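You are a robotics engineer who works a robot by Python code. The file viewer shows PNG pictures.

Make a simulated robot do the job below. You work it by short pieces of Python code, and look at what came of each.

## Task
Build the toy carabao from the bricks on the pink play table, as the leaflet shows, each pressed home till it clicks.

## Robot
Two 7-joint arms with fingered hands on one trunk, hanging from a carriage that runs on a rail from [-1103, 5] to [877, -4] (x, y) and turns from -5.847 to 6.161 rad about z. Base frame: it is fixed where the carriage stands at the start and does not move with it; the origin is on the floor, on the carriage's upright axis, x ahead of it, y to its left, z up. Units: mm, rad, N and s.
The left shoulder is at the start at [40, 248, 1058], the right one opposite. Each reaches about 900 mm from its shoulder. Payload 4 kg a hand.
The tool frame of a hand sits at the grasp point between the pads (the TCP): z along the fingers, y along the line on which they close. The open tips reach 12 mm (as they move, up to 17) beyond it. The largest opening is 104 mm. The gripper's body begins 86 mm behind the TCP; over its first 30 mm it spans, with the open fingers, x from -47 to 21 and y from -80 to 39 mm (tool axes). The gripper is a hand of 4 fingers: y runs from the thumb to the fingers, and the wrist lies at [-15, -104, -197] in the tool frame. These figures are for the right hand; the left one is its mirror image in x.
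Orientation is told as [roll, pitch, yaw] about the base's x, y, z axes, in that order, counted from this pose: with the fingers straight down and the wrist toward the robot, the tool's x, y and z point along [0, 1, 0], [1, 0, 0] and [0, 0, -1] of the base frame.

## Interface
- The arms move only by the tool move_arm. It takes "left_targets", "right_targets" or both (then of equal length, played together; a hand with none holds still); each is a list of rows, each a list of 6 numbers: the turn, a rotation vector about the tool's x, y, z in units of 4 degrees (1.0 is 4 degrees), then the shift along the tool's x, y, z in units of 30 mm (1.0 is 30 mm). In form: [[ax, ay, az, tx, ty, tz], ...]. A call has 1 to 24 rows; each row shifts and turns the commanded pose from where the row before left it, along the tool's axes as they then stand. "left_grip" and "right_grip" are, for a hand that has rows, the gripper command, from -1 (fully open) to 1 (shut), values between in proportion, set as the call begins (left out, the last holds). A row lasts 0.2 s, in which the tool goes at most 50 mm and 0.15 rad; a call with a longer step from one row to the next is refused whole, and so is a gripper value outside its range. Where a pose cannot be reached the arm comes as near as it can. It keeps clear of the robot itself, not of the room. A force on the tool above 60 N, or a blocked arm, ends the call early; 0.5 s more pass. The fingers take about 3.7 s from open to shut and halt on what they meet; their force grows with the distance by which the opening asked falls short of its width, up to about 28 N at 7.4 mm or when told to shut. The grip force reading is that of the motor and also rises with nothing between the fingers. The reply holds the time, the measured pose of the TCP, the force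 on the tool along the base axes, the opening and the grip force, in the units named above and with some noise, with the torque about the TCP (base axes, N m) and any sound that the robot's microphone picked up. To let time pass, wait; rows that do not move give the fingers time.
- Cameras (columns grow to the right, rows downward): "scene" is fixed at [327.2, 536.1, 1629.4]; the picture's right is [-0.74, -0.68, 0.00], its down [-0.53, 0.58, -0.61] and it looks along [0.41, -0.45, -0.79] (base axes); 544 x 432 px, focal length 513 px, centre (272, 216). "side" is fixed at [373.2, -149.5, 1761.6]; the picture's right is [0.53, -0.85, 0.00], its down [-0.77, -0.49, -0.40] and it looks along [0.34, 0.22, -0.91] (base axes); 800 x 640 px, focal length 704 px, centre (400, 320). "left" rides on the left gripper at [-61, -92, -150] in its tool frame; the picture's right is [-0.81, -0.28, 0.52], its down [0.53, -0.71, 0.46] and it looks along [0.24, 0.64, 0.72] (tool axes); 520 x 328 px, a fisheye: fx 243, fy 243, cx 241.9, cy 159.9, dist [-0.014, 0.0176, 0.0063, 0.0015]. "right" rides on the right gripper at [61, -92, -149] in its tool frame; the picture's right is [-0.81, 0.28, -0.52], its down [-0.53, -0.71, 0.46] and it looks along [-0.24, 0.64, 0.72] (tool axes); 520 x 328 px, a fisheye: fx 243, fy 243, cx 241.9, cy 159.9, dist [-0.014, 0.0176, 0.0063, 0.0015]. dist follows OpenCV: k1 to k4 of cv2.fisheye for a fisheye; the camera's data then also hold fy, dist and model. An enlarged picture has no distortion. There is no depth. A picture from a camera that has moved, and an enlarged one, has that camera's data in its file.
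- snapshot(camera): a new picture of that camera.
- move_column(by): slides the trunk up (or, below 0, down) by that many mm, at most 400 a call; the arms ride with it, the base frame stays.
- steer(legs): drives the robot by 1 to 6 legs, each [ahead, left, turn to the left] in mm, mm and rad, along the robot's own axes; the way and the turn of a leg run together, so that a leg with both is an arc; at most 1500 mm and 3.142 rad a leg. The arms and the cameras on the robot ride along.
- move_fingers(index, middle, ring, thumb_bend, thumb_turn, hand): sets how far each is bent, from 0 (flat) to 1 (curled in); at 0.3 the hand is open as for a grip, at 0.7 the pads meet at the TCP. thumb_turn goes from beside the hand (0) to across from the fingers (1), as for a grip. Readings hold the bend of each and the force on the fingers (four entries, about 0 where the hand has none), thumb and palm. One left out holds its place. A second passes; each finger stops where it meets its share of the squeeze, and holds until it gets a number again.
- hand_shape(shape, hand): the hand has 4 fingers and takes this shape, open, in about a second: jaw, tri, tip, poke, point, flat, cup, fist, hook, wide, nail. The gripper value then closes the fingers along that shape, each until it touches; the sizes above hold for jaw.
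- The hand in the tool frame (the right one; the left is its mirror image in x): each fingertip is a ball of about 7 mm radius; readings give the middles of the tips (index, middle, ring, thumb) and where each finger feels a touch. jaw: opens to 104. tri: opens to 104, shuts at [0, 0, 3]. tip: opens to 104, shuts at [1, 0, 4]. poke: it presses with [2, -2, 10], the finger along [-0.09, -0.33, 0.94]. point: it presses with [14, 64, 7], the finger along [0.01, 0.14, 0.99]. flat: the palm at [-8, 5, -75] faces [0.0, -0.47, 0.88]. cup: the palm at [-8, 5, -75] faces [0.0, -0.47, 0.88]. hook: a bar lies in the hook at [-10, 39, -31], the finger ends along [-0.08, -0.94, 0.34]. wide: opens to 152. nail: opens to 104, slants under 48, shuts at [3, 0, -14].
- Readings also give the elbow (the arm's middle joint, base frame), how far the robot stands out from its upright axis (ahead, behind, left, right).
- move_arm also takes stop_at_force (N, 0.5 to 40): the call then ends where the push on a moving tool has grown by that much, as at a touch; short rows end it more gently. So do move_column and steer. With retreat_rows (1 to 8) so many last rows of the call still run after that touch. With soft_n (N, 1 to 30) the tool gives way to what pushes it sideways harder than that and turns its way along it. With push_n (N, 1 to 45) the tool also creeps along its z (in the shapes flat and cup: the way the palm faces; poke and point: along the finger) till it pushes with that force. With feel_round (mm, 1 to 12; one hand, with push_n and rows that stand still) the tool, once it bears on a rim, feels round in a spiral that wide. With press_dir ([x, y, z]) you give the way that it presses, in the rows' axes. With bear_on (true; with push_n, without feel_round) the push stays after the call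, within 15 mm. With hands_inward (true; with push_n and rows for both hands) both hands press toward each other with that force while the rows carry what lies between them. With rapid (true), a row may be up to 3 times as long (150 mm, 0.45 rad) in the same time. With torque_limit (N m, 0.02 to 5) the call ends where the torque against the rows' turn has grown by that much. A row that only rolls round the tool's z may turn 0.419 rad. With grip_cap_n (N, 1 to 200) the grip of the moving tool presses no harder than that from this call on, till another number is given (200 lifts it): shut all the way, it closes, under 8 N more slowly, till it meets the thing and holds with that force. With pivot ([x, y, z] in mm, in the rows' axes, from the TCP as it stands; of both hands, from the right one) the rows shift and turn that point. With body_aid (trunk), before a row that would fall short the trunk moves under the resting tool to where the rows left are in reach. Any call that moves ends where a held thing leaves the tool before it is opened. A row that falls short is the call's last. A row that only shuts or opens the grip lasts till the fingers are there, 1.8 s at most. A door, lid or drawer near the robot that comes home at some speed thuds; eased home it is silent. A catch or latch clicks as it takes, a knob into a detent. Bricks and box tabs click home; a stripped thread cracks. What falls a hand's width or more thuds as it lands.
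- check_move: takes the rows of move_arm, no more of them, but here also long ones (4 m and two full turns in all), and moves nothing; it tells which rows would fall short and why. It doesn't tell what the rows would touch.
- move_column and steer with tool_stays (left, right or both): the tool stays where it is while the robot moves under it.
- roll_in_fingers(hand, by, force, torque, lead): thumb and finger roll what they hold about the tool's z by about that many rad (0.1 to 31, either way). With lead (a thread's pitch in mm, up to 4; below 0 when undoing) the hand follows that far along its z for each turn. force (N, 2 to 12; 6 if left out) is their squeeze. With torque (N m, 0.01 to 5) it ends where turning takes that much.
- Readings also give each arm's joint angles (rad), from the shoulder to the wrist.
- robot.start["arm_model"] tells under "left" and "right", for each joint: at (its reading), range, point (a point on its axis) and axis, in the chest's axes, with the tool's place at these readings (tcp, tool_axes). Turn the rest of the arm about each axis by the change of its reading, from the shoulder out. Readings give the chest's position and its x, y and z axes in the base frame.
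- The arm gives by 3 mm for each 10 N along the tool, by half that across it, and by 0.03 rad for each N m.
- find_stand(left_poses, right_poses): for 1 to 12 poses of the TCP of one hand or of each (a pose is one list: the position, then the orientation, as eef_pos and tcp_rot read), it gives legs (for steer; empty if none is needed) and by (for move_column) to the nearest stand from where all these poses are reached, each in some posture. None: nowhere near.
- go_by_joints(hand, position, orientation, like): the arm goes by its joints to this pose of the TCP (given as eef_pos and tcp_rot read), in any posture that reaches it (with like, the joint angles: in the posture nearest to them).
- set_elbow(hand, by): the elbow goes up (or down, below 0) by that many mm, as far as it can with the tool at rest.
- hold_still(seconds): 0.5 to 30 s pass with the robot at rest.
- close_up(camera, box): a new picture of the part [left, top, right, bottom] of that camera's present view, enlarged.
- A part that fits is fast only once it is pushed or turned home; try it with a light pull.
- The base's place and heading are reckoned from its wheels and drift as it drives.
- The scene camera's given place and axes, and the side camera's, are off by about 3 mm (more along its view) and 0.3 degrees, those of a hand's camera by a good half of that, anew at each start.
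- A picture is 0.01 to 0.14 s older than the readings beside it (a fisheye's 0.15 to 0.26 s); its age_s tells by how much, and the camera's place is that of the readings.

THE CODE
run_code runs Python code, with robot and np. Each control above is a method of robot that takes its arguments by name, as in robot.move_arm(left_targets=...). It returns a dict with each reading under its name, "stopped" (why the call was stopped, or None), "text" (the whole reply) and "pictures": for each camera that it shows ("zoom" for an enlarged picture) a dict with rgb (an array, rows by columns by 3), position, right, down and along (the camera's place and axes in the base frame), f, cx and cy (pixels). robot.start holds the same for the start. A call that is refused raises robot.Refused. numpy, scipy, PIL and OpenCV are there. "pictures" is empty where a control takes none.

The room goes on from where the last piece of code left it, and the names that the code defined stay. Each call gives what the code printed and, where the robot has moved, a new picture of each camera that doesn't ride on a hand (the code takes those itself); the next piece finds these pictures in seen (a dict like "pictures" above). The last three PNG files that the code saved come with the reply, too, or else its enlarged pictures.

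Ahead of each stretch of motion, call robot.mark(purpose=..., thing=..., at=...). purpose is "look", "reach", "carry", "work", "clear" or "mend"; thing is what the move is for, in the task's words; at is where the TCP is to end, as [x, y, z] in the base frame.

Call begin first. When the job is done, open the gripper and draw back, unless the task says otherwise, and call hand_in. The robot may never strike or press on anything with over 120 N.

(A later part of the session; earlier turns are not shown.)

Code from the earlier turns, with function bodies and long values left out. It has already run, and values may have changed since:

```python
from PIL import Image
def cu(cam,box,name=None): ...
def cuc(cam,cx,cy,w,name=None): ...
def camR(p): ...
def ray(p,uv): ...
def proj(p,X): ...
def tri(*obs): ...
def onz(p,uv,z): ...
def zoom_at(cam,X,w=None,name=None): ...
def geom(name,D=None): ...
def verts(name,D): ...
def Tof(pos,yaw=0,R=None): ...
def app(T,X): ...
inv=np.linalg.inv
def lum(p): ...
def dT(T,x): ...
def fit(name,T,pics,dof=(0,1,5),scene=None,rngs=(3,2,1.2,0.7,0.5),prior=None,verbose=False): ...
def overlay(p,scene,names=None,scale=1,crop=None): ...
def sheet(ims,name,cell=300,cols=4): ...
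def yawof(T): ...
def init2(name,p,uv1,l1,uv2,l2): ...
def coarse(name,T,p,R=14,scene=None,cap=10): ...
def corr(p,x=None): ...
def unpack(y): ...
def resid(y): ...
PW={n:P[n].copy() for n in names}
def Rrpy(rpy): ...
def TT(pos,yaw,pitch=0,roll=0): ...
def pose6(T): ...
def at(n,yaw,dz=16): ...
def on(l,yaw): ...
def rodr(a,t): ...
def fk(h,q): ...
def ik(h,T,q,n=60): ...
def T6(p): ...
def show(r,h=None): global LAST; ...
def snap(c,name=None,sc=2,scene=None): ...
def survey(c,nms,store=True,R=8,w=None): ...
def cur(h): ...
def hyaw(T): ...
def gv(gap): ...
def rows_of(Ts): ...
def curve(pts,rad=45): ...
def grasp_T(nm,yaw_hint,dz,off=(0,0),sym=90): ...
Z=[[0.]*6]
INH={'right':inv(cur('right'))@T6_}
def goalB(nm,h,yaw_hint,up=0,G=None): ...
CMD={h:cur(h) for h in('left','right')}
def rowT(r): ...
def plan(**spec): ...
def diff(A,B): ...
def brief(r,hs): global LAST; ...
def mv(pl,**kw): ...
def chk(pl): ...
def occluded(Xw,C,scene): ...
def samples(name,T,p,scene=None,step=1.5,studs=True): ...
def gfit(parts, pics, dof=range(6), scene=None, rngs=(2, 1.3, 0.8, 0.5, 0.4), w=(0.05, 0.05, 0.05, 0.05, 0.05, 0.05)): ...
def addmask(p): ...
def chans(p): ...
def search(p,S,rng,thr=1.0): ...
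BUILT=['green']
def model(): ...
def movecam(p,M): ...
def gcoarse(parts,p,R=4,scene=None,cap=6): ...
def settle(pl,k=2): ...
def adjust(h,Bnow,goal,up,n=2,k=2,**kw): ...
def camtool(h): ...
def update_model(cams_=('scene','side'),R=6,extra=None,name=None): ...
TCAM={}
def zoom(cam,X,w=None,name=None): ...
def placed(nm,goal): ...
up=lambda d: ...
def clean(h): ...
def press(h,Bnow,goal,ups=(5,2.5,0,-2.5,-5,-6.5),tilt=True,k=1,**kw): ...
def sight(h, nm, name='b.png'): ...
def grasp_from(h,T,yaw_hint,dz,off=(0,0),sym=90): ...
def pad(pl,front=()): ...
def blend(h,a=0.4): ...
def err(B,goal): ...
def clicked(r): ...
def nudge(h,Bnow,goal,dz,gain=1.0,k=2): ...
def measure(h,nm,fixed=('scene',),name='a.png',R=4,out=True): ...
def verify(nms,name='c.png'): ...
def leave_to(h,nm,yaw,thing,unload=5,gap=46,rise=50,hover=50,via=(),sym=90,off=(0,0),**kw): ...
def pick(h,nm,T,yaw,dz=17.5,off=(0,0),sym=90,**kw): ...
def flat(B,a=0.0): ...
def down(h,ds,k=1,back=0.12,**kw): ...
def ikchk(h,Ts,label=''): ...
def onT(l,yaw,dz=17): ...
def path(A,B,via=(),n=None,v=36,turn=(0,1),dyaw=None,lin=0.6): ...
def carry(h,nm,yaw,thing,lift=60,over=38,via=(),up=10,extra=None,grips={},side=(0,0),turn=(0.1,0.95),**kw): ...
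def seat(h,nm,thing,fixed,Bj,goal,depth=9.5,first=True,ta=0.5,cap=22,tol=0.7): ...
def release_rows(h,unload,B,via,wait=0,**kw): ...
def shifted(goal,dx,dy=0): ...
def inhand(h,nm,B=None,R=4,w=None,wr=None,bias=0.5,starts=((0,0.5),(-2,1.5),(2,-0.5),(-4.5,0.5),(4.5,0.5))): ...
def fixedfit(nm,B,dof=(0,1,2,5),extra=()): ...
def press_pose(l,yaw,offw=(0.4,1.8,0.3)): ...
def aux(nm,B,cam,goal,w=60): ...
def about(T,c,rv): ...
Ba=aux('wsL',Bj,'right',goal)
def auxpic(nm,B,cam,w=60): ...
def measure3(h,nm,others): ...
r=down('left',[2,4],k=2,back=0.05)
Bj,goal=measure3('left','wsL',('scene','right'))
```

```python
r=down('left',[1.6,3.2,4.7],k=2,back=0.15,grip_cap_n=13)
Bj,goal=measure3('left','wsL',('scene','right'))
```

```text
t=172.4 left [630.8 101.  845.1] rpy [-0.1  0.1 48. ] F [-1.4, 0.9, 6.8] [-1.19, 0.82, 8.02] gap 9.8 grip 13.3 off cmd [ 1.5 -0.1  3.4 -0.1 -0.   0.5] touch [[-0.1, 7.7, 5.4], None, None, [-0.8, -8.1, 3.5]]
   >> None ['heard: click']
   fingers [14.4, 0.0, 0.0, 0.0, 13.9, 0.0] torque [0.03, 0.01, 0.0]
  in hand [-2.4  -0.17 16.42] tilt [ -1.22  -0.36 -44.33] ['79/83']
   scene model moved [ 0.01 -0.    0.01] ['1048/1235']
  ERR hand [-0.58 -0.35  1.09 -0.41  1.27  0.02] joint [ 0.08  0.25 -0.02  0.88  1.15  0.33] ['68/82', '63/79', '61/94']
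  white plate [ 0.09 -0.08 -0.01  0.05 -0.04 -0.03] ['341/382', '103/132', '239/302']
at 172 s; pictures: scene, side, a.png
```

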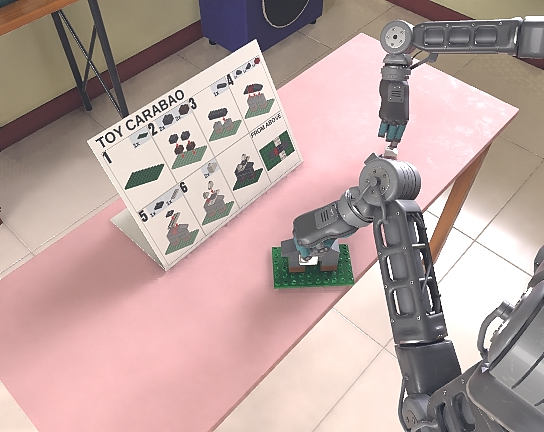

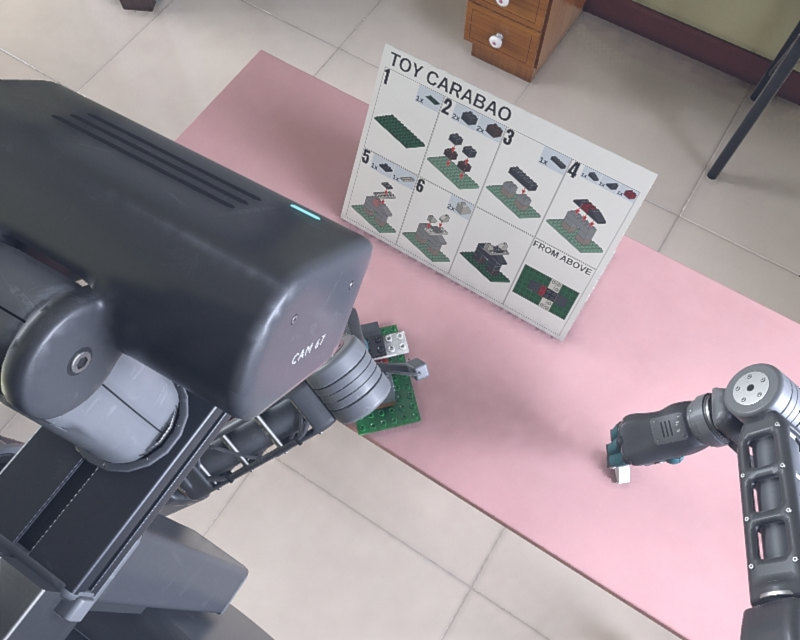

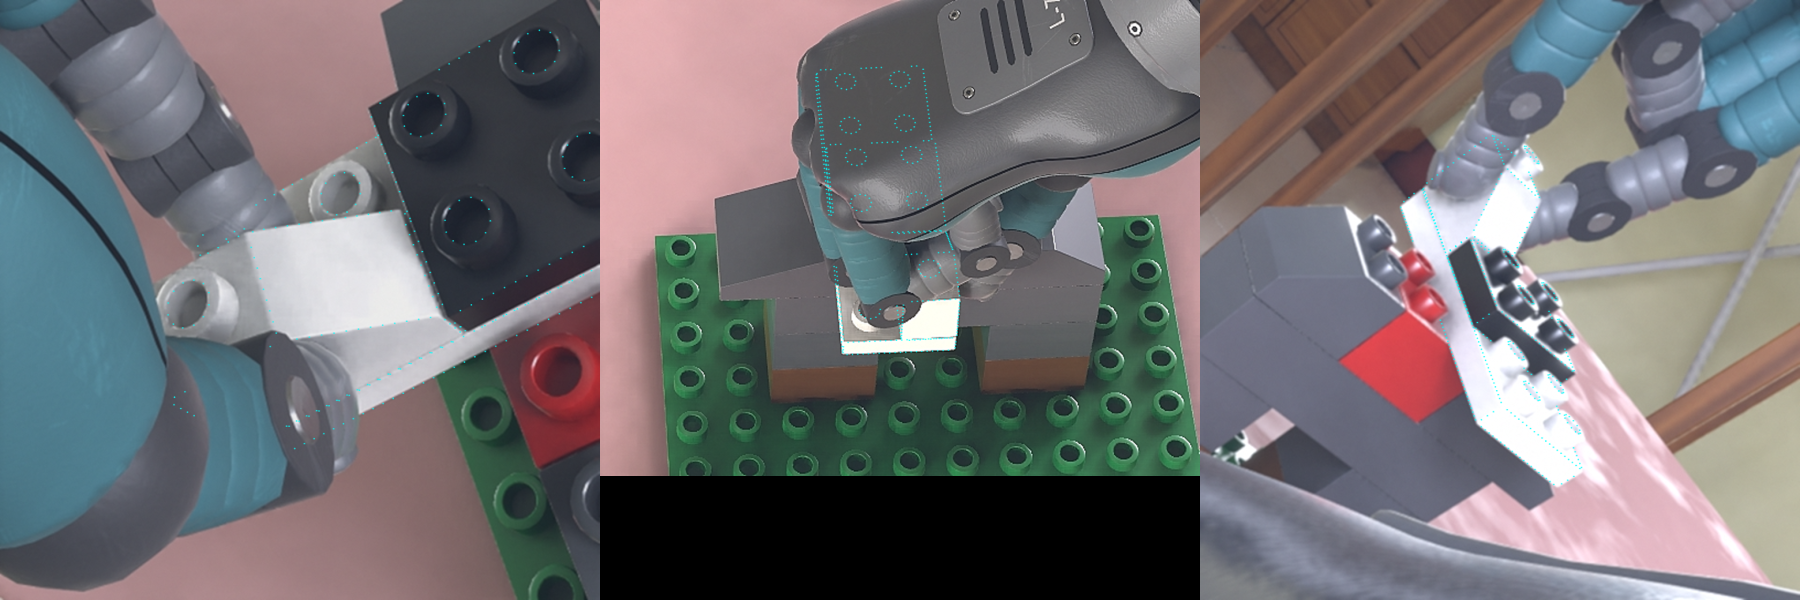

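```python
placed('wsL',goal)
Tg=sight('right','wsR'); GR=grasp_from('right',Tg,127,18.0,off=(-1.5,0),sym=180)
WL=TT([630,350,895],0)
pl_=pad({'left_targets':release_rows('left',3.3,WL,[CMD['left'][:3,3]+[0,0,55]],wait=1,turn=(0.25,1)),'right_targets':rows_of(path(CMD['right'],GR,n=5))})
print(len(pl_['left_targets']))
if chk(pl_) and np.abs(diff(Tg,PW['wsR'])).max()<5:
    robot.mark(purpose='reach',thing='white 1x2 slope, right horn (left hand draws back)',at=GR[:3,3].tolist())
    mv(pl_,left_grip=gv(60)); blend('left')
    verify(['white','black','wsL'])
    B,pb=inhand('right','wsR',B=Tg,w=90); Image.fromarray(overlay(pb,{'wsR':B})).save('a.png')
```

```text
sight wsR [ 2.18  3.27  0.92  0.    0.   -0.06] ['79/92']
14
t=175.7 left [629.8 349.2 895.4] rpy [0.1 0.5 0.5] F [-0.6, 1.0, -0.3]  gap 62.3 grip 0.2 off cmd [-0.2 -0.8  0.4  0.1  0.5  0.5] touch 
t=175.7 right [ 719.1 -302.6  758. ] rpy [  0.1   0.1 127. ] F [0.1, -0.2, -0.2]  gap 29.9 grip 0.1 off cmd [-0.5 -0.6  0.4 -0.1 -0.   0.4] touch 
model moved [ 0.06 -0.07 -0.02] ['1608/1998', '1608/1881']
verify white [ 0.04 -0.06  0.12 -0.13 -0.13 -0.1 ] ['269/274', '267/284']
verify black [ 0.07  0.04  0.44  0.07 -0.82 -0.21] ['127/144', '161/177']
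verify wsL [-0.02 -0.06  0.12 -0.26  0.57 -0.1 ] ['135/136', '113/119']
  in hand [ 0.39 -0.35 18.33] tilt [  -1.22   -0.93 -141.52] ['80/88']
at 176 s; pictures: scene, side, b.png, c.png, a.png
```

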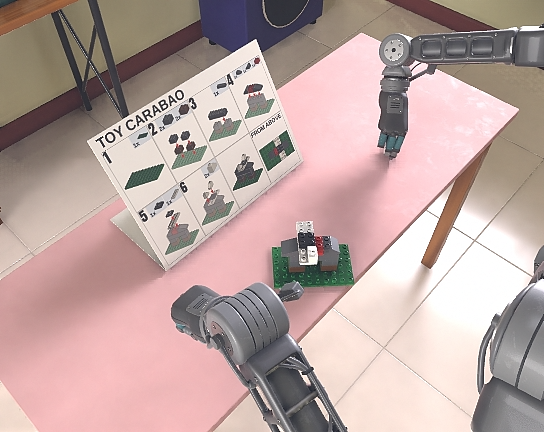

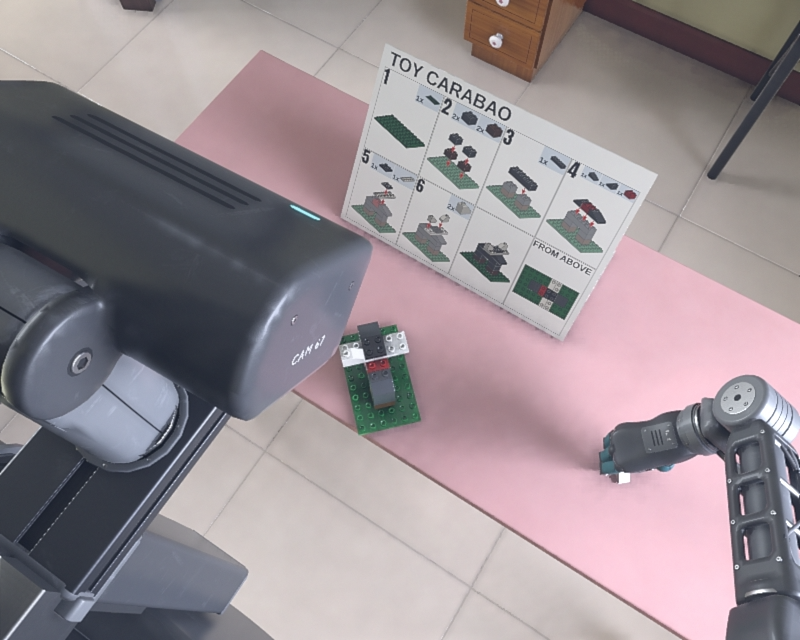

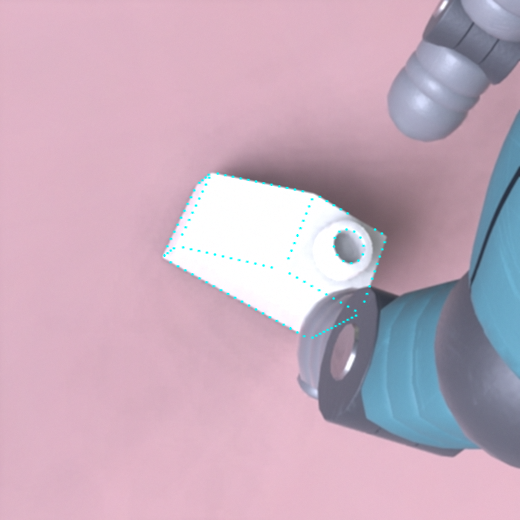

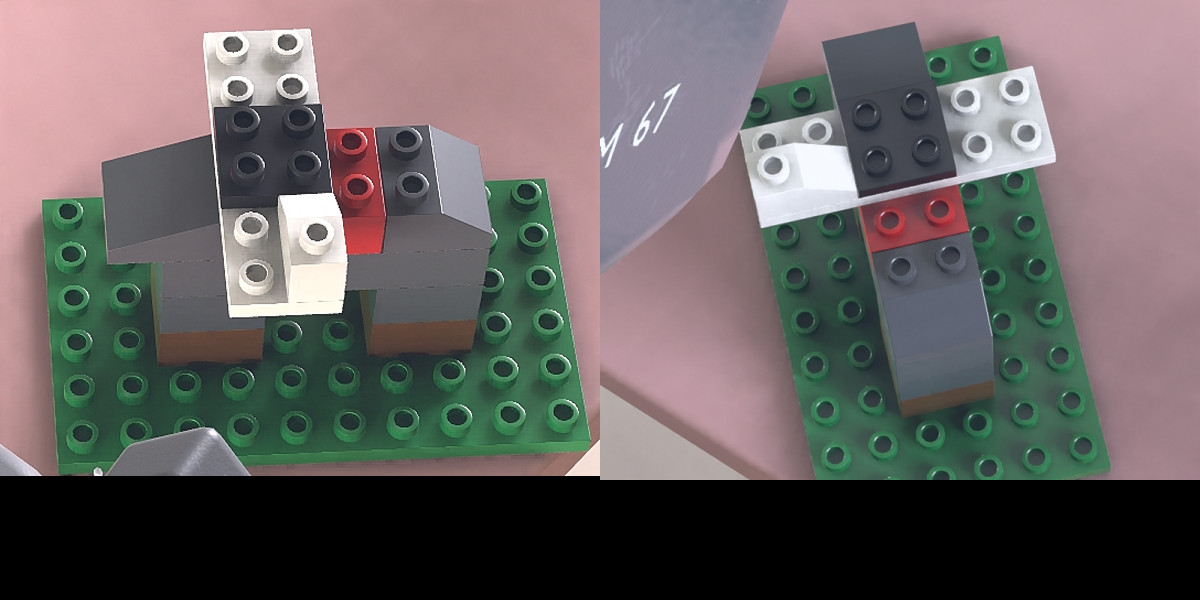

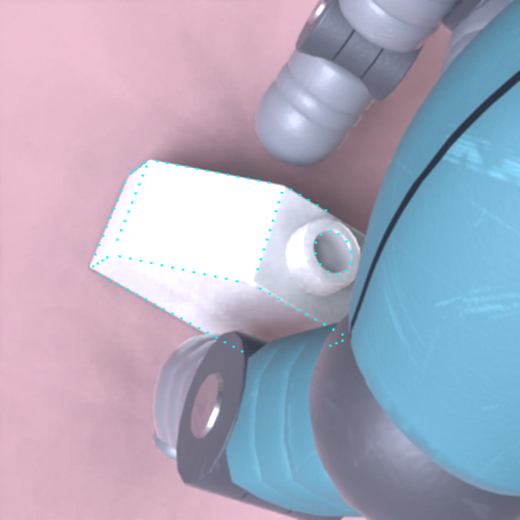

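```python
r=mv({'right_targets':[[0,0,0,-1/30,0,0]]+Z*5},right_grip=1,grip_cap_n=9); print(r['right_fingertips'],r['right_finger forces']); blend('right')
B,pb=inhand('right','wsR',B=B,w=90); Image.fromarray(overlay(pb,{'wsR':B})).save('b.png')
if 7<r['right_finger_gap']<16 and INH['right'][2,3]<20.5:
    r=carry('right','wsR',46,'white 1x2 slope, right horn',lift=115,over=26,up=13,side=(2,-4),turn=(0.08,0.93)); print(r['right_fingertips'])
    Bj,goal=measure3('right','wsR',('scene','left'))
```

```text
t=177.4 right [ 719.6 -302.7  759.6] rpy [  0.1   0.1 127. ] F [-0.5, -0.4, 0.7] [0.1, 0.14, 0.16] gap 10.9 grip 8.9 off cmd [-0.8 -1.3  2.  -0.1 -0.   0.4] touch [[0.7, 7.3, 3.7], None, None, [0.8, -8.4, 3.1]]
[[0.9, 11.2, 4.4], [-9.0, -3.9, -52.5], [-24.6, -6.9, -61.2], [0.0, -14.1, 2.8]] [8.2, 0.0, 0.0, 0.0, 8.2, 0.0]
  in hand [ 1.24 -1.35 17.55] tilt [  -0.86   -0.82 -139.54] ['75/84']
t=181.5 right [684.8  50.8 858.3] rpy [ 0.3  0.2 42.5] F [0.5, 0.2, -0.5] [0.01, 0.02, 0.17] gap 10.9 grip 8.9 off cmd [-0.5 -1.3 -1.5  0.1  0.3  0.3] touch [[0.7, 7.1, 3.4], None, None, [1.0, -9.2, 2.7]]
[[0.9, 11.2, 4.4], [-8.8, -1.7, -57.9], [-25.4, -4.8, -65.5], [0.0, -14.1, 2.8]]
  in hand [ 1.4  -1.05 17.88] tilt [  0.59  -0.73 134.47] ['84/91']
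   scene model moved [ 0.   -0.02 -0.04] ['1532/1758']
  ERR hand [ 1.17 -2.57 10.62  0.74  0.56 -1.23] joint [ 1.08 -2.55 10.65  1.16  0.7  -1.39] ['85/91', '88/108', '92/115']
  white plate [ 0.07  0.01  0.1  -0.08 -0.43  0.03] ['233/326', '353/382', '342/377']
at 182 s; pictures: scene, side, b.png, a.png
```

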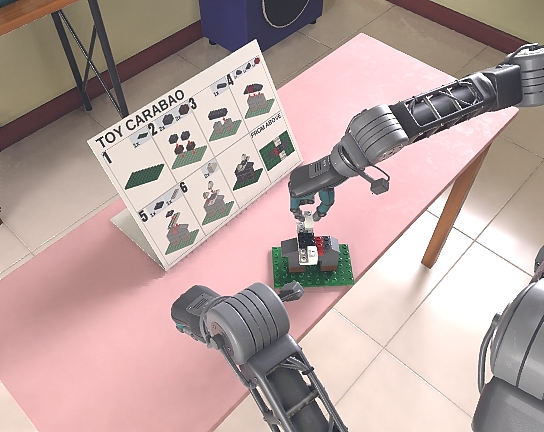

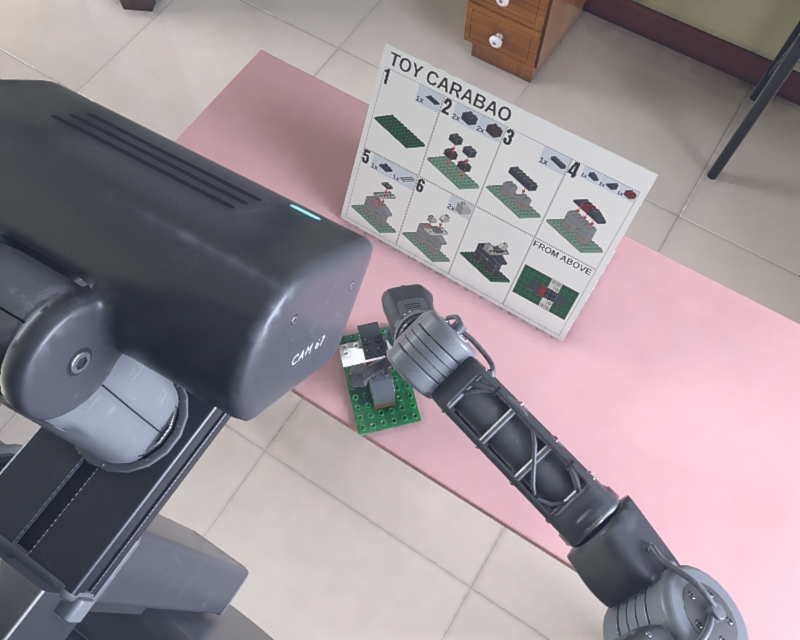

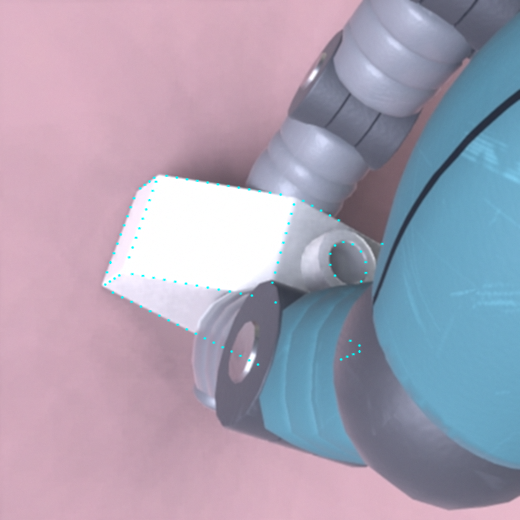

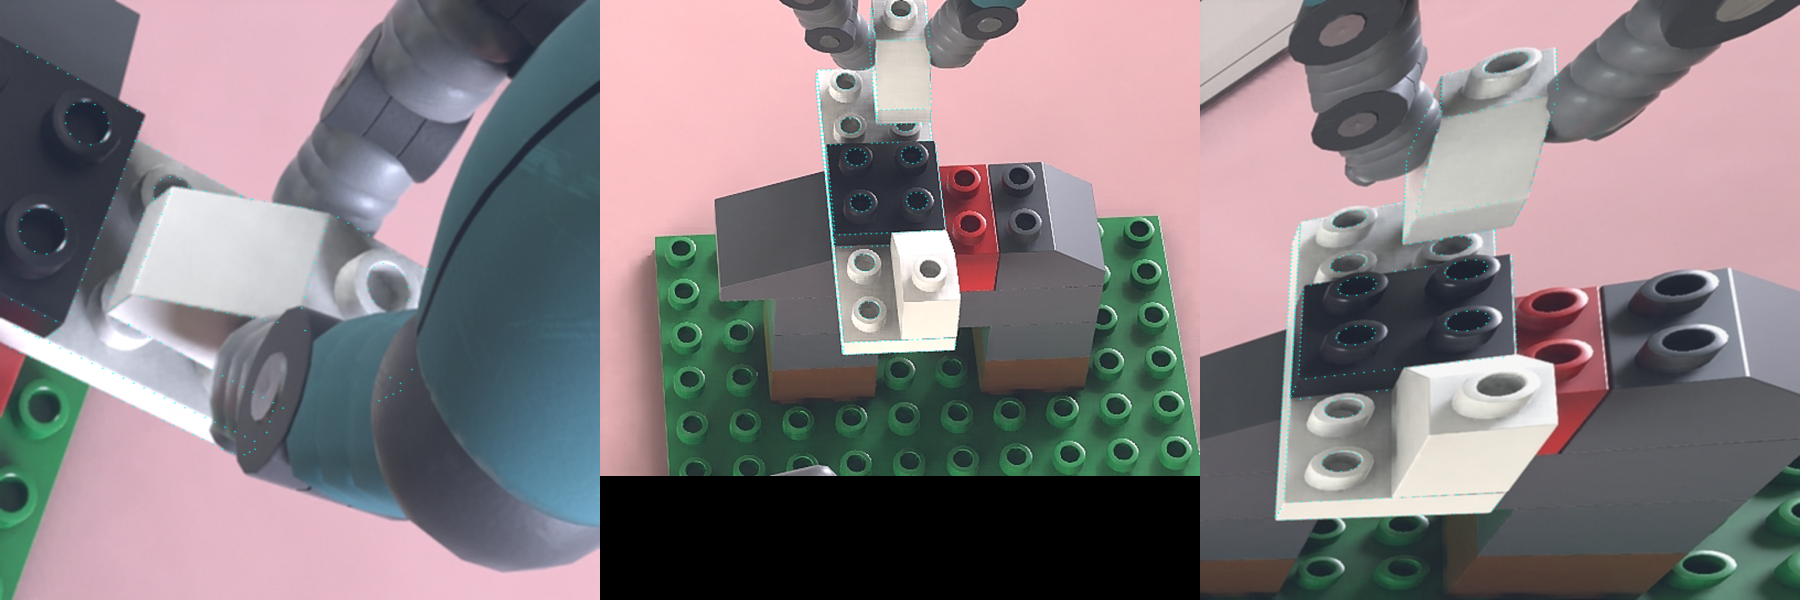

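```python
adjust('right',flat(Bj),shifted(goal,0,-1.0),6.0,n=2)
Bj,goal=measure3('right','wsR',('scene','left'))
```

```text
t=182.4 right [685.1  53.1 853.7] rpy [-0.1  0.2 43.7] F [-0.2, 1.3, -0.6] [-0.24, 0.21, -0.1] gap 10.8 grip 8.7 off cmd [ 1.8  1.1 -0.8 -0.2  0.1  0.1] touch [[0.5, 7.0, 4.8], None, None, [1.0, -8.9, 2.8]]
  in hand [ 1.97 -0.9  17.98] tilt [  0.8   -0.45 132.45] ['81/90']
   scene model moved [ 0.01 -0.    0.  ] ['1526/1743']
  ERR hand [ 1.19 -1.71  6.48  0.47  0.73 -3.18] joint [ 1.12 -1.72  6.62  0.44  0.69 -3.14] ['80/91', '104/122', '92/113']
  white plate [ 0.07  0.02  0.09 -0.02 -0.44  0.03] ['242/315', '342/372', '328/364']
at 182 s; pictures: scene, side, a.png
```

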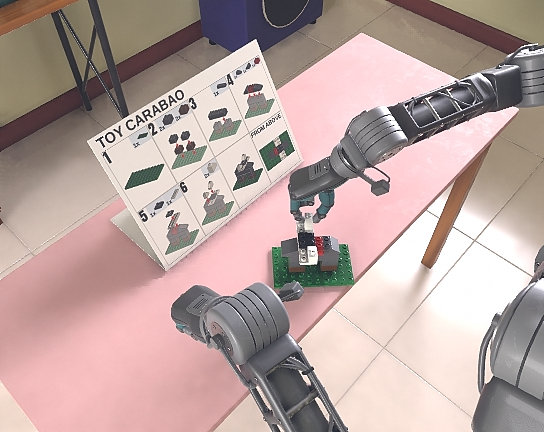

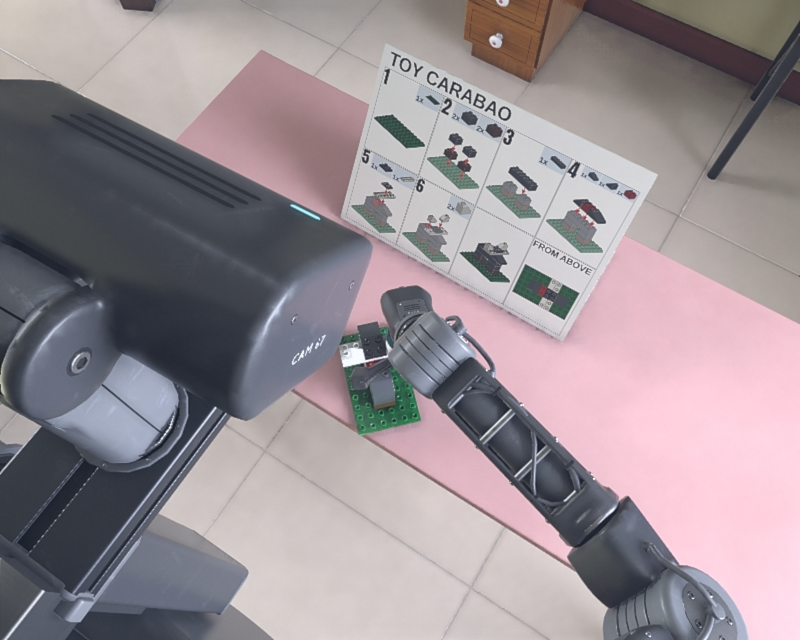

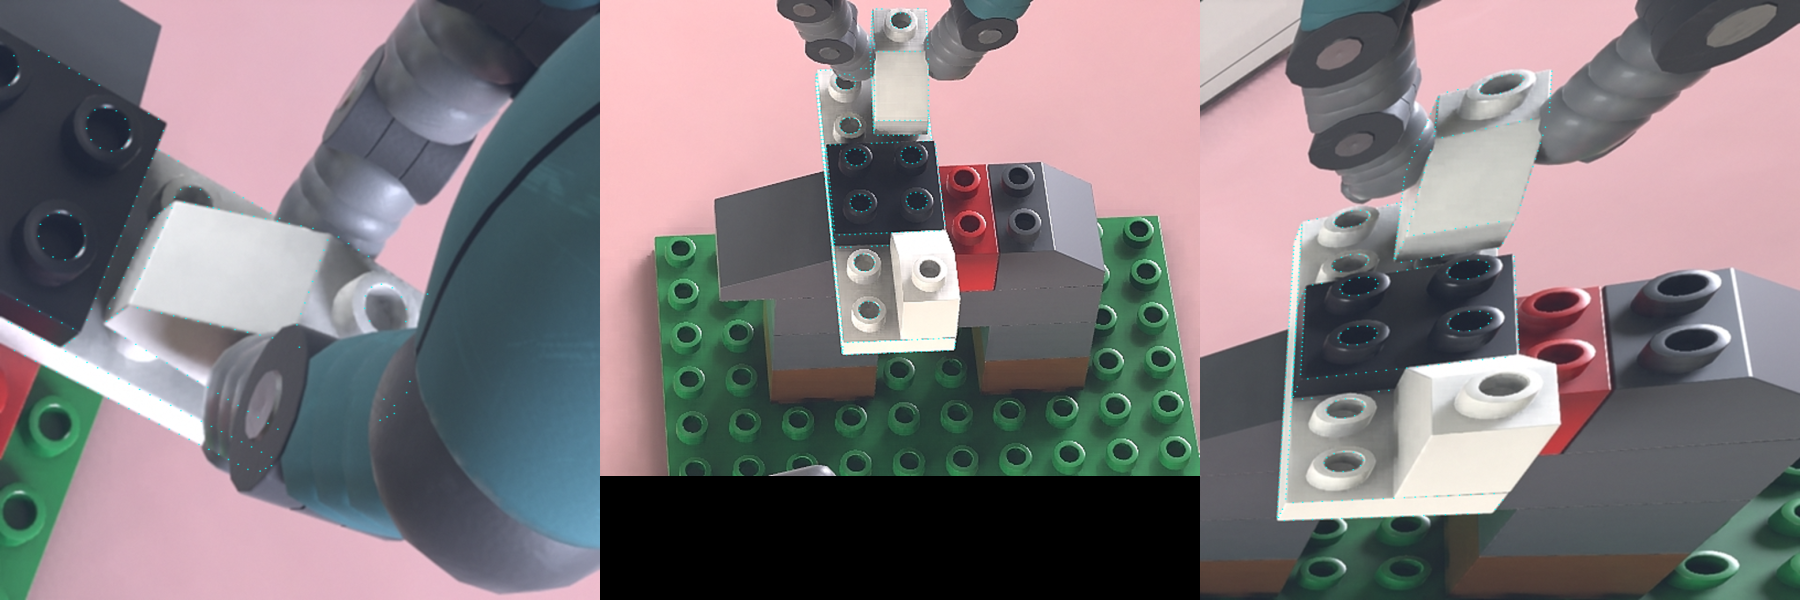

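```python
adjust('right',flat(Bj),shifted(goal,0,-0.6),5.4,n=1)
Bj,goal=measure3('right','wsR',('scene','left')); e=err(Bj,goal)
if np.hypot(*e[:2])<1.3 and abs(e[5])<2.5:
    robot.mark(purpose='work',thing='white 1x2 slope, right horn',at=(cur('right')[:3,3]-[0,0,5]).tolist())
    Bm=flat(Bj); Bm[:2,3]=goal[:2,3]+0.6*(Bm[:2,3]-goal[:2,3])
    press('right',Bm,goal,ups=(4.5,3,1.5),k=2)
    Bj,goal=measure3('right','wsR',('scene','left'))
```

```text
t=183.1 right [682.5  53.3 853. ] rpy [ 0.1  0.2 46.6] F [-0.1, -0.5, 0.1] [0.07, 0.09, -0.12] gap 10.8 grip 8.9 off cmd [ 0.8  1.2 -0.3 -0.1  0.2 -0.1] touch [[1.0, 7.5, 4.0], None, None, [1.0, -9.3, 3.1]]
  in hand [ 2.09 -1.09 17.67] tilt [  0.85  -0.62 135.04] ['79/90']
   scene model moved [-0.02  0.02  0.01] ['1534/1738']
  ERR hand [ 0.03  0.33  6.05  0.45  0.79 -0.51] joint [ 0.1   0.31  5.86  0.83  0.76 -0.56] ['81/91', '104/119', '89/111']
  white plate [ 0.07  0.    0.11 -0.05 -0.43  0.03] ['228/304', '337/364', '324/364']
t=184.2 right [682.   53.7 849.7] rpy [ 0.1  0.1 47.4] F [-0.7, -0.4, 1.8] [-0.6, -0.19, 2.7] gap 11.4 grip 9.0 off cmd [ 0.2  1.8  0.8 -0.   0.1  0.1] touch [[1.5, 7.7, 4.0], None, None, [1.2, -8.4, 3.3]]
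   fingers [8.3, 0.0, 0.1, 0.0, 8.7, 0.0] torque [0.01, 0.0, 0.01]
  in hand [ 2.07 -1.4  17.  ] tilt [  1.21  -0.07 135.18] ['77/88']
   scene model moved [0.07 0.16 0.08] ['1479/1736']
  ERR hand [-0.12  0.13  3.55 -0.08  1.15 -0.47] joint [0.05 0.09 3.15 0.85 1.64 0.02] ['66/80', '96/111', '82/104']
  white plate [ 0.07  0.02  0.1   0.02 -0.38  0.03] ['217/301', '328/359', '323/356']
at 184 s; pictures: scene, side, a.png
```

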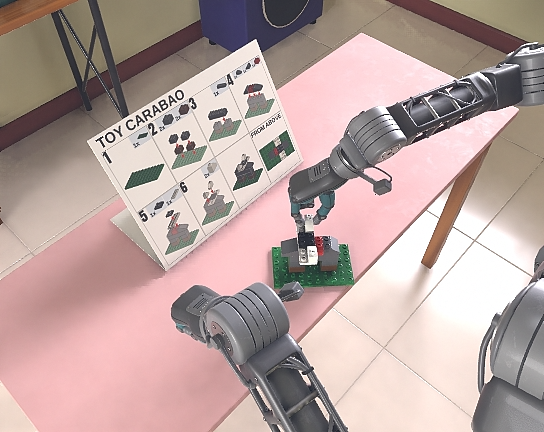

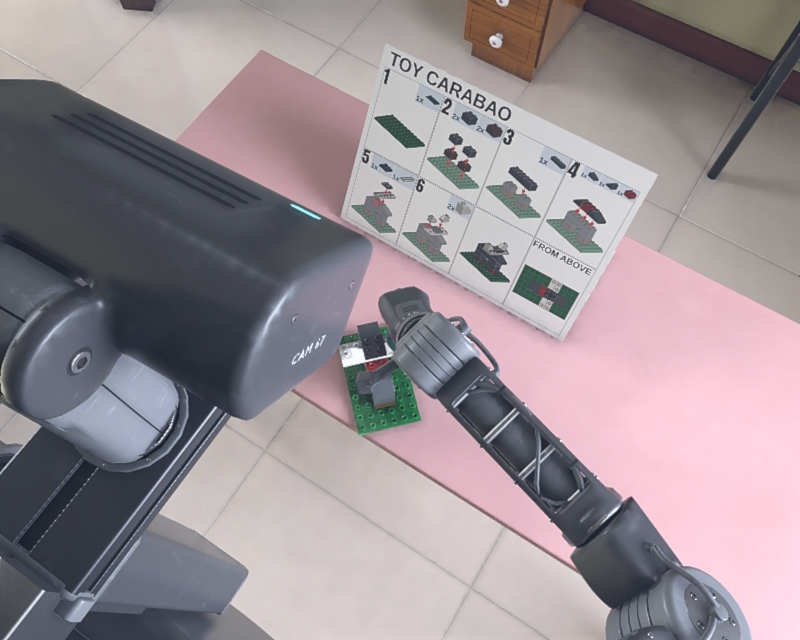

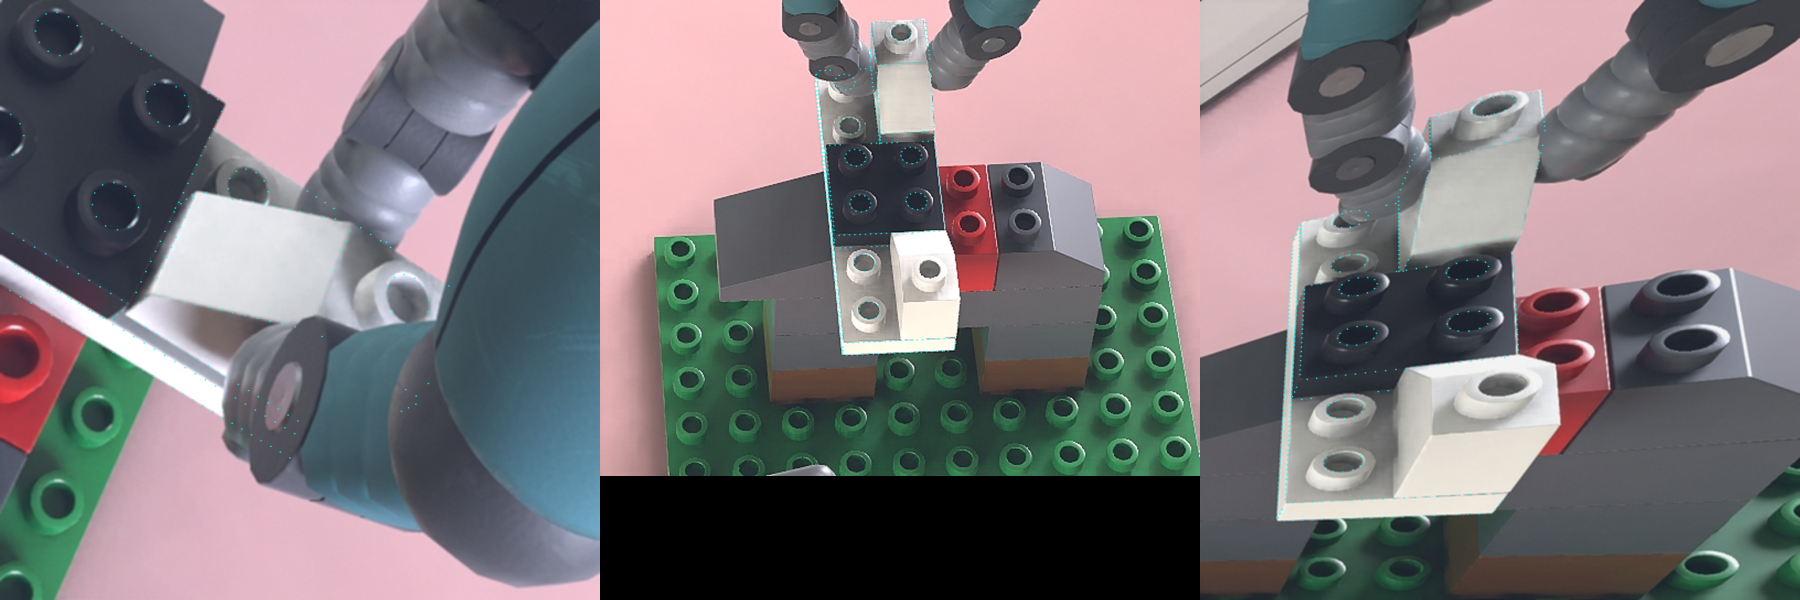

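```python
r=down('right',[1.8,3.6,5.3],k=2,back=0.15,grip_cap_n=13)
Bj,goal=measure3('right','wsR',('scene','left'))
```

```text
t=185.5 right [682.2  52.9 846.3] rpy [ 0.1  0.1 47.4] F [0.5, -1.0, 6.6] [0.34, -0.52, 5.63] gap 10.4 grip 12.8 off cmd [ 0.9  1.6  2.7 -0.   0.1  0.1] touch [[1.2, 7.3, 4.4], None, None, [0.7, -8.7, 2.7]]
   fingers [12.4, 0.0, 0.0, 0.0, 12.9, 0.0] torque [0.02, 0.04, -0.04]
  in hand [ 2.17 -1.42 16.5 ] tilt [  1.38   0.41 135.73] ['70/81']
   scene model moved [ 0.01 -0.01  0.03] ['1472/1722']
  ERR hand [-0.36  0.08  0.72 -0.59  1.26  0.01] joint [-0.02  0.08 -0.02  0.61  1.64  0.56] ['65/79', '83/102', '71/91']
  white plate [ 0.09  0.01  0.08  0.2  -0.5   0.1 ] ['188/292', '325/352', '316/357']
at 186 s; pictures: scene, side, a.png
```

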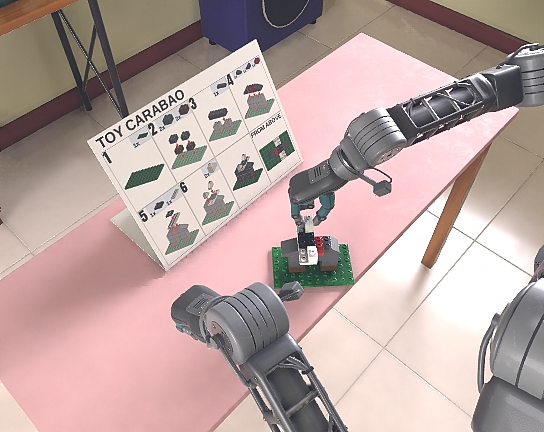

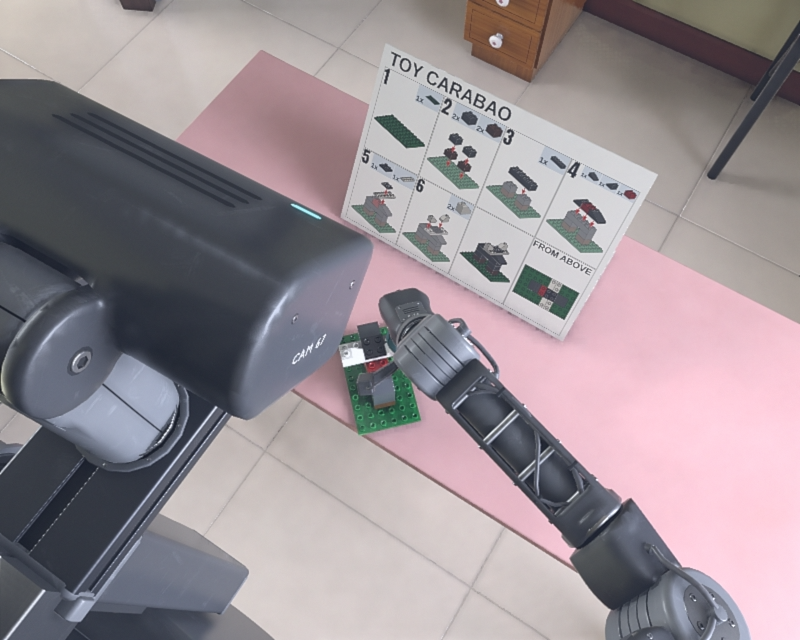

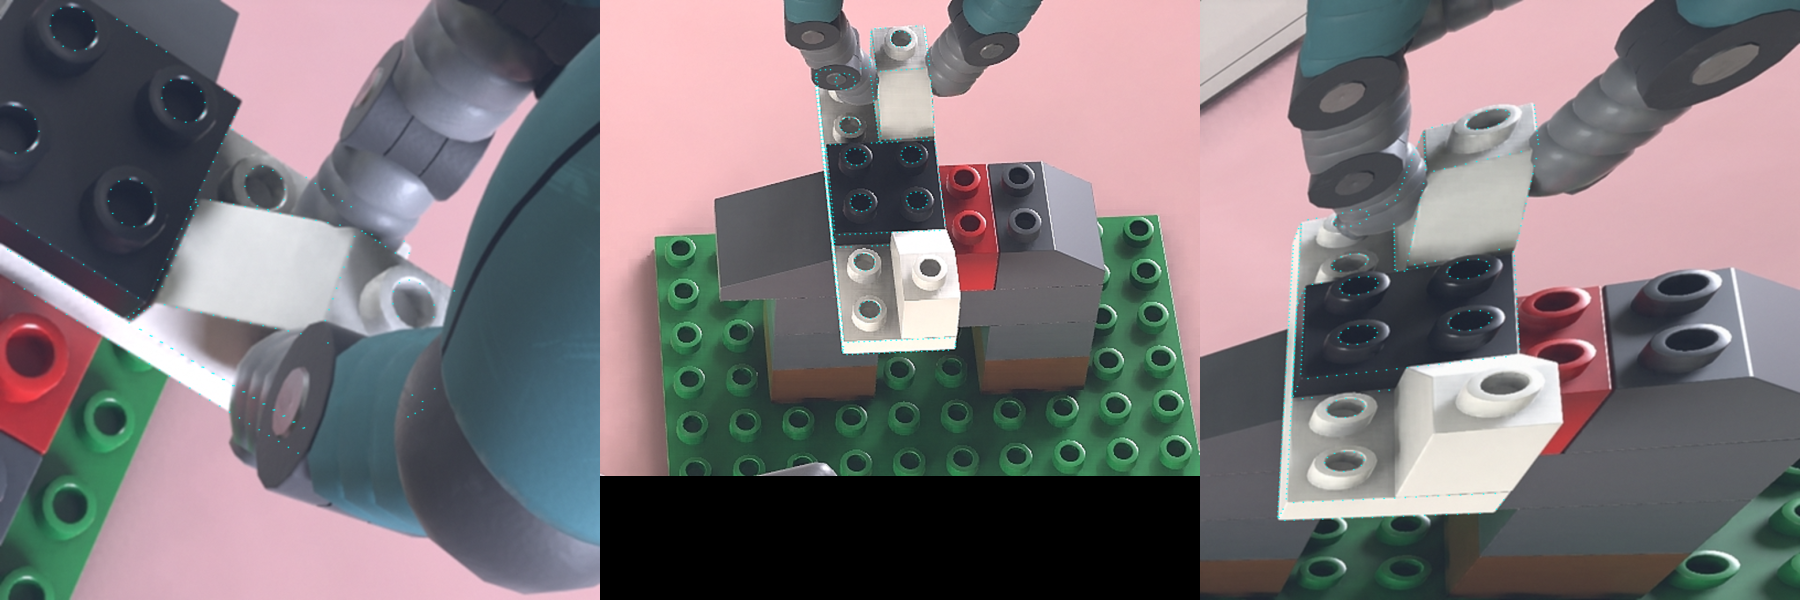

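```python
r=down('right',[0.7,1.4],k=2,back=0.15,grip_cap_n=13)
Bj,goal=measure3('right','wsR',('scene','left'))
```

```text
t=186.4 right [682.3  52.8 846. ] rpy [ 0.2  0.1 47.4] F [-0.9, -0.8, 7.6] [-0.26, -0.56, 7.35] gap 10.5 grip 12.9 off cmd [1.2 1.6 3.8 0.1 0.2 0.1] touch [[1.8, 7.4, 4.2], None, None, [0.9, -9.6, 3.2]]
   >> None ['heard: click']
   fingers [12.5, 0.0, 0.0, 0.1, 13.5, 0.0] torque [-0.01, 0.03, -0.02]
  in hand [ 2.25 -1.27 16.49] tilt [  0.84   0.08 135.95] ['69/76']
   scene model moved [ 0.   -0.    0.01] ['1441/1733']
  ERR hand [-0.19  0.05  0.46 -0.34  0.65  0.28] joint [ 0.01  0.05 -0.12  0.72  1.23  0.52] ['65/75', '87/103', '71/89']
  white plate [ 0.09  0.    0.05  0.31 -0.49  0.11] ['196/293', '323/354', '310/357']
at 186 s; pictures: scene, side, a.png
```

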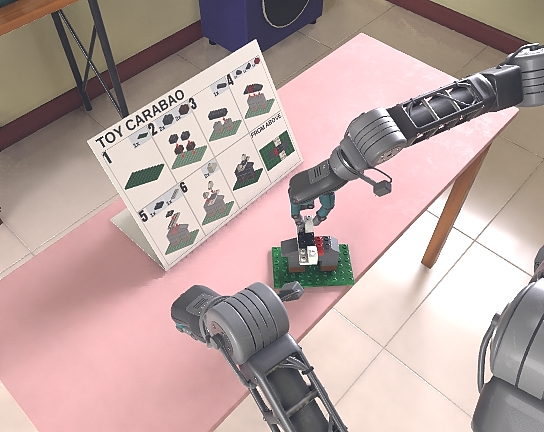

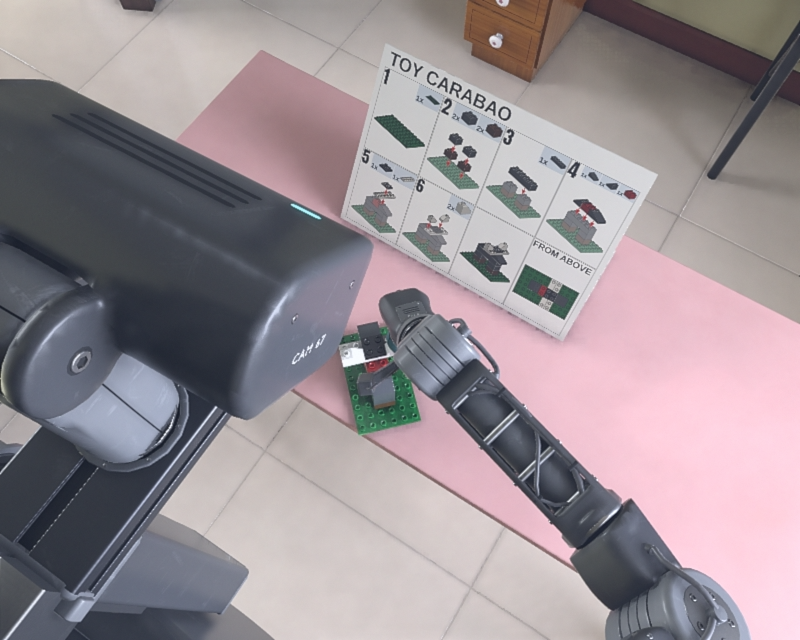

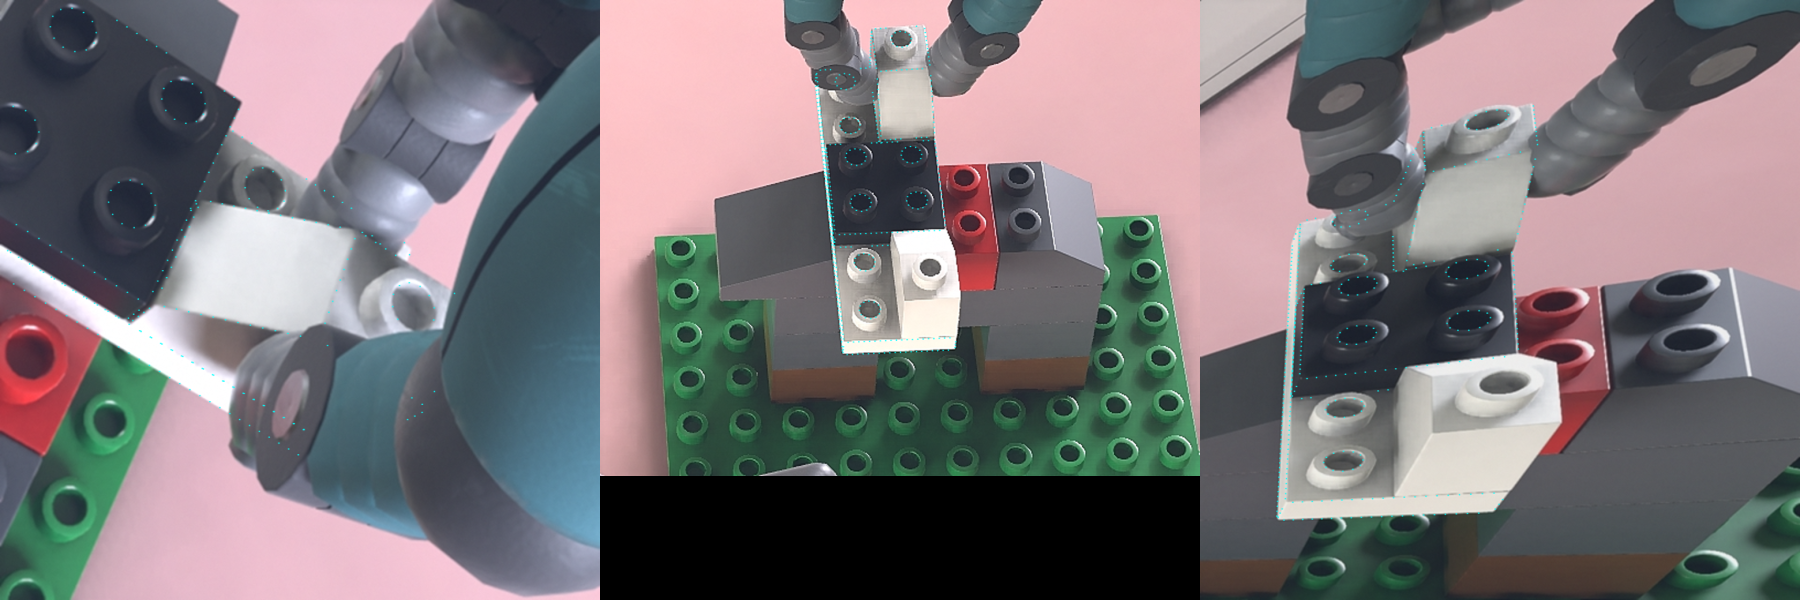

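```python
placed('wsR',goal)
robot.mark(purpose='clear',thing='white horn slope on the toy carabao',at=[640,-250,900])
pl_={'right_targets':release_rows('right',3.6,TT([640,-250,900],0),[CMD['right'][:3,3]+[0,0,55]],wait=1,turn=(0.25,1))}
print(len(pl_['right_targets']))
# dry look at the path
from scipy.spatial.transform import Rotation as Rot_
T_=CMD['right'].copy()
for row in pl_['right_targets']:
    D=np.eye(4); D[:3,:3]=Rot_.from_rotvec(np.radians(4*np.array(row[:3]))).as_matrix(); D[:3,3]=30*np.array(row[3:])
    T_=T_@D; print(np.round(T_[:3,3],1))
print(chk(pl_))
```

```text
16
[681.3  51.4 843.7]
[681.6  51.7 845.8]
[681.6  51.7 845.8]
[681.6  51.7 858.9]
[681.5  50.7 878.5]
[679.   32.7 894.3]
[675.    3.8 897.7]
[670.6 -28.4 898. ]
[665.9 -62.5 898.3]
[661.1 -97.1 898.6]
[ 656.4 -131.2  898.9]
[ 652.  -163.4  899.2]
[ 647.9 -192.6  899.5]
[ 644.5 -217.6  899.7]
[ 641.8 -237.1  899.9]
[ 640. -250.  900.]
True
at 186 s; pictures: scene, side
```

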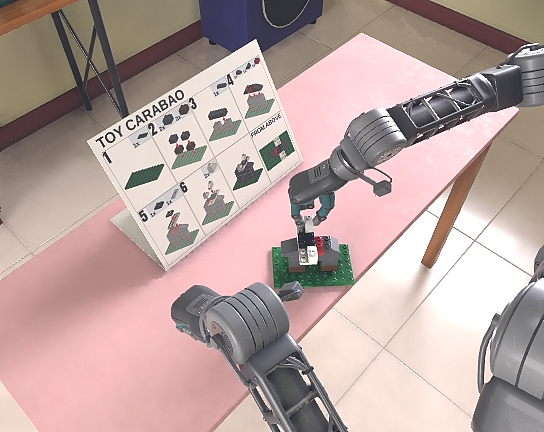

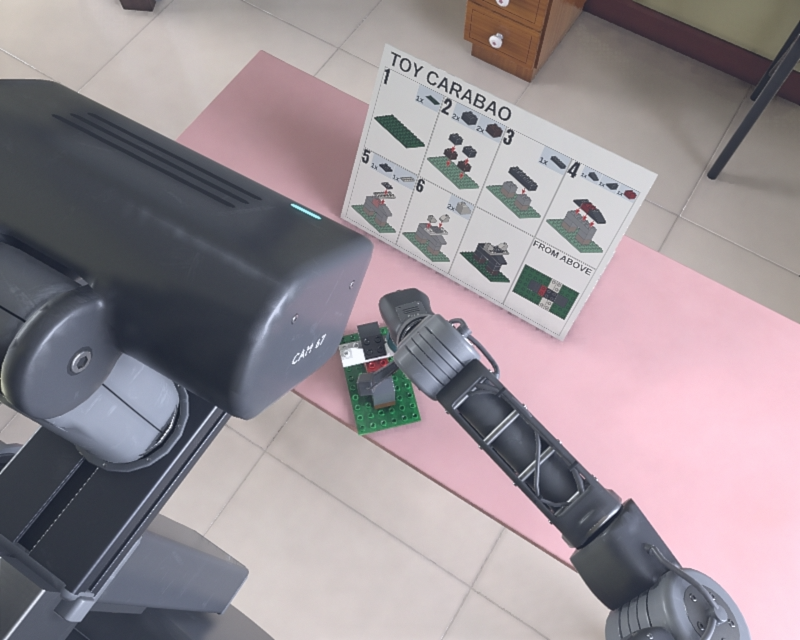

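```python
r=mv(pl_,right_grip=-1)
verify([n for n in BUILT if n!='green'])
```

```text
t=190.1 right [ 640.9 -248.6  901.6] rpy [ 0.  -0.1  0.3] F [0.1, 0.3, 0.1]  gap 103.9 grip 0.1 off cmd [ 0.9  1.4  1.6  0.  -0.1  0.3] touch 
model moved [-0.02  0.04  0.01] ['1657/2069', '1678/1961']
verify brownR [-0.02  0.11  0.17 -0.    0.04  0.08] ['80/83', '104/116']
verify brownL [-0.2  -1.34  0.28 -2.42  4.28 -0.47] ['44/52', '10/10']
verify greyA [ 1.67  0.15  0.34 -0.32 -3.7   2.64] ['42/59', '3/4']
verify greyB [ 0.1   0.08 -0.03  0.51 -0.38  0.24] ['65/72', '95/111']
verify long [-0.1   0.08  0.03  0.32  0.43  0.11] ['92/106', '112/141']
verify slope3 [ 0.16 -0.13 -0.43  0.97 -1.03 -0.05] ['123/132', '62/75']
verify red [ 0.    0.1   0.25  0.46 -0.3  -0.01] ['74/75', '85/89']
verify slope2 [-0.08 -0.17 -0.12 -0.11  0.58  0.06] ['137/160', '156/186']
verify white [ 0.05  0.06  0.16  0.36 -0.28  0.02] ['224/227', '245/253']
verify black [ 0.03  0.05  0.47  0.59 -0.75 -0.13] ['130/145', '150/177']
verify wsL [-0.04  0.12  0.59  0.29  0.47 -0.01] ['129/133', '107/137']
verify wsR [-0.01 -0.11 -0.02  0.27  0.43  0.67] ['85/86', '96/118']
at 190 s; pictures: scene, side, c.png
```

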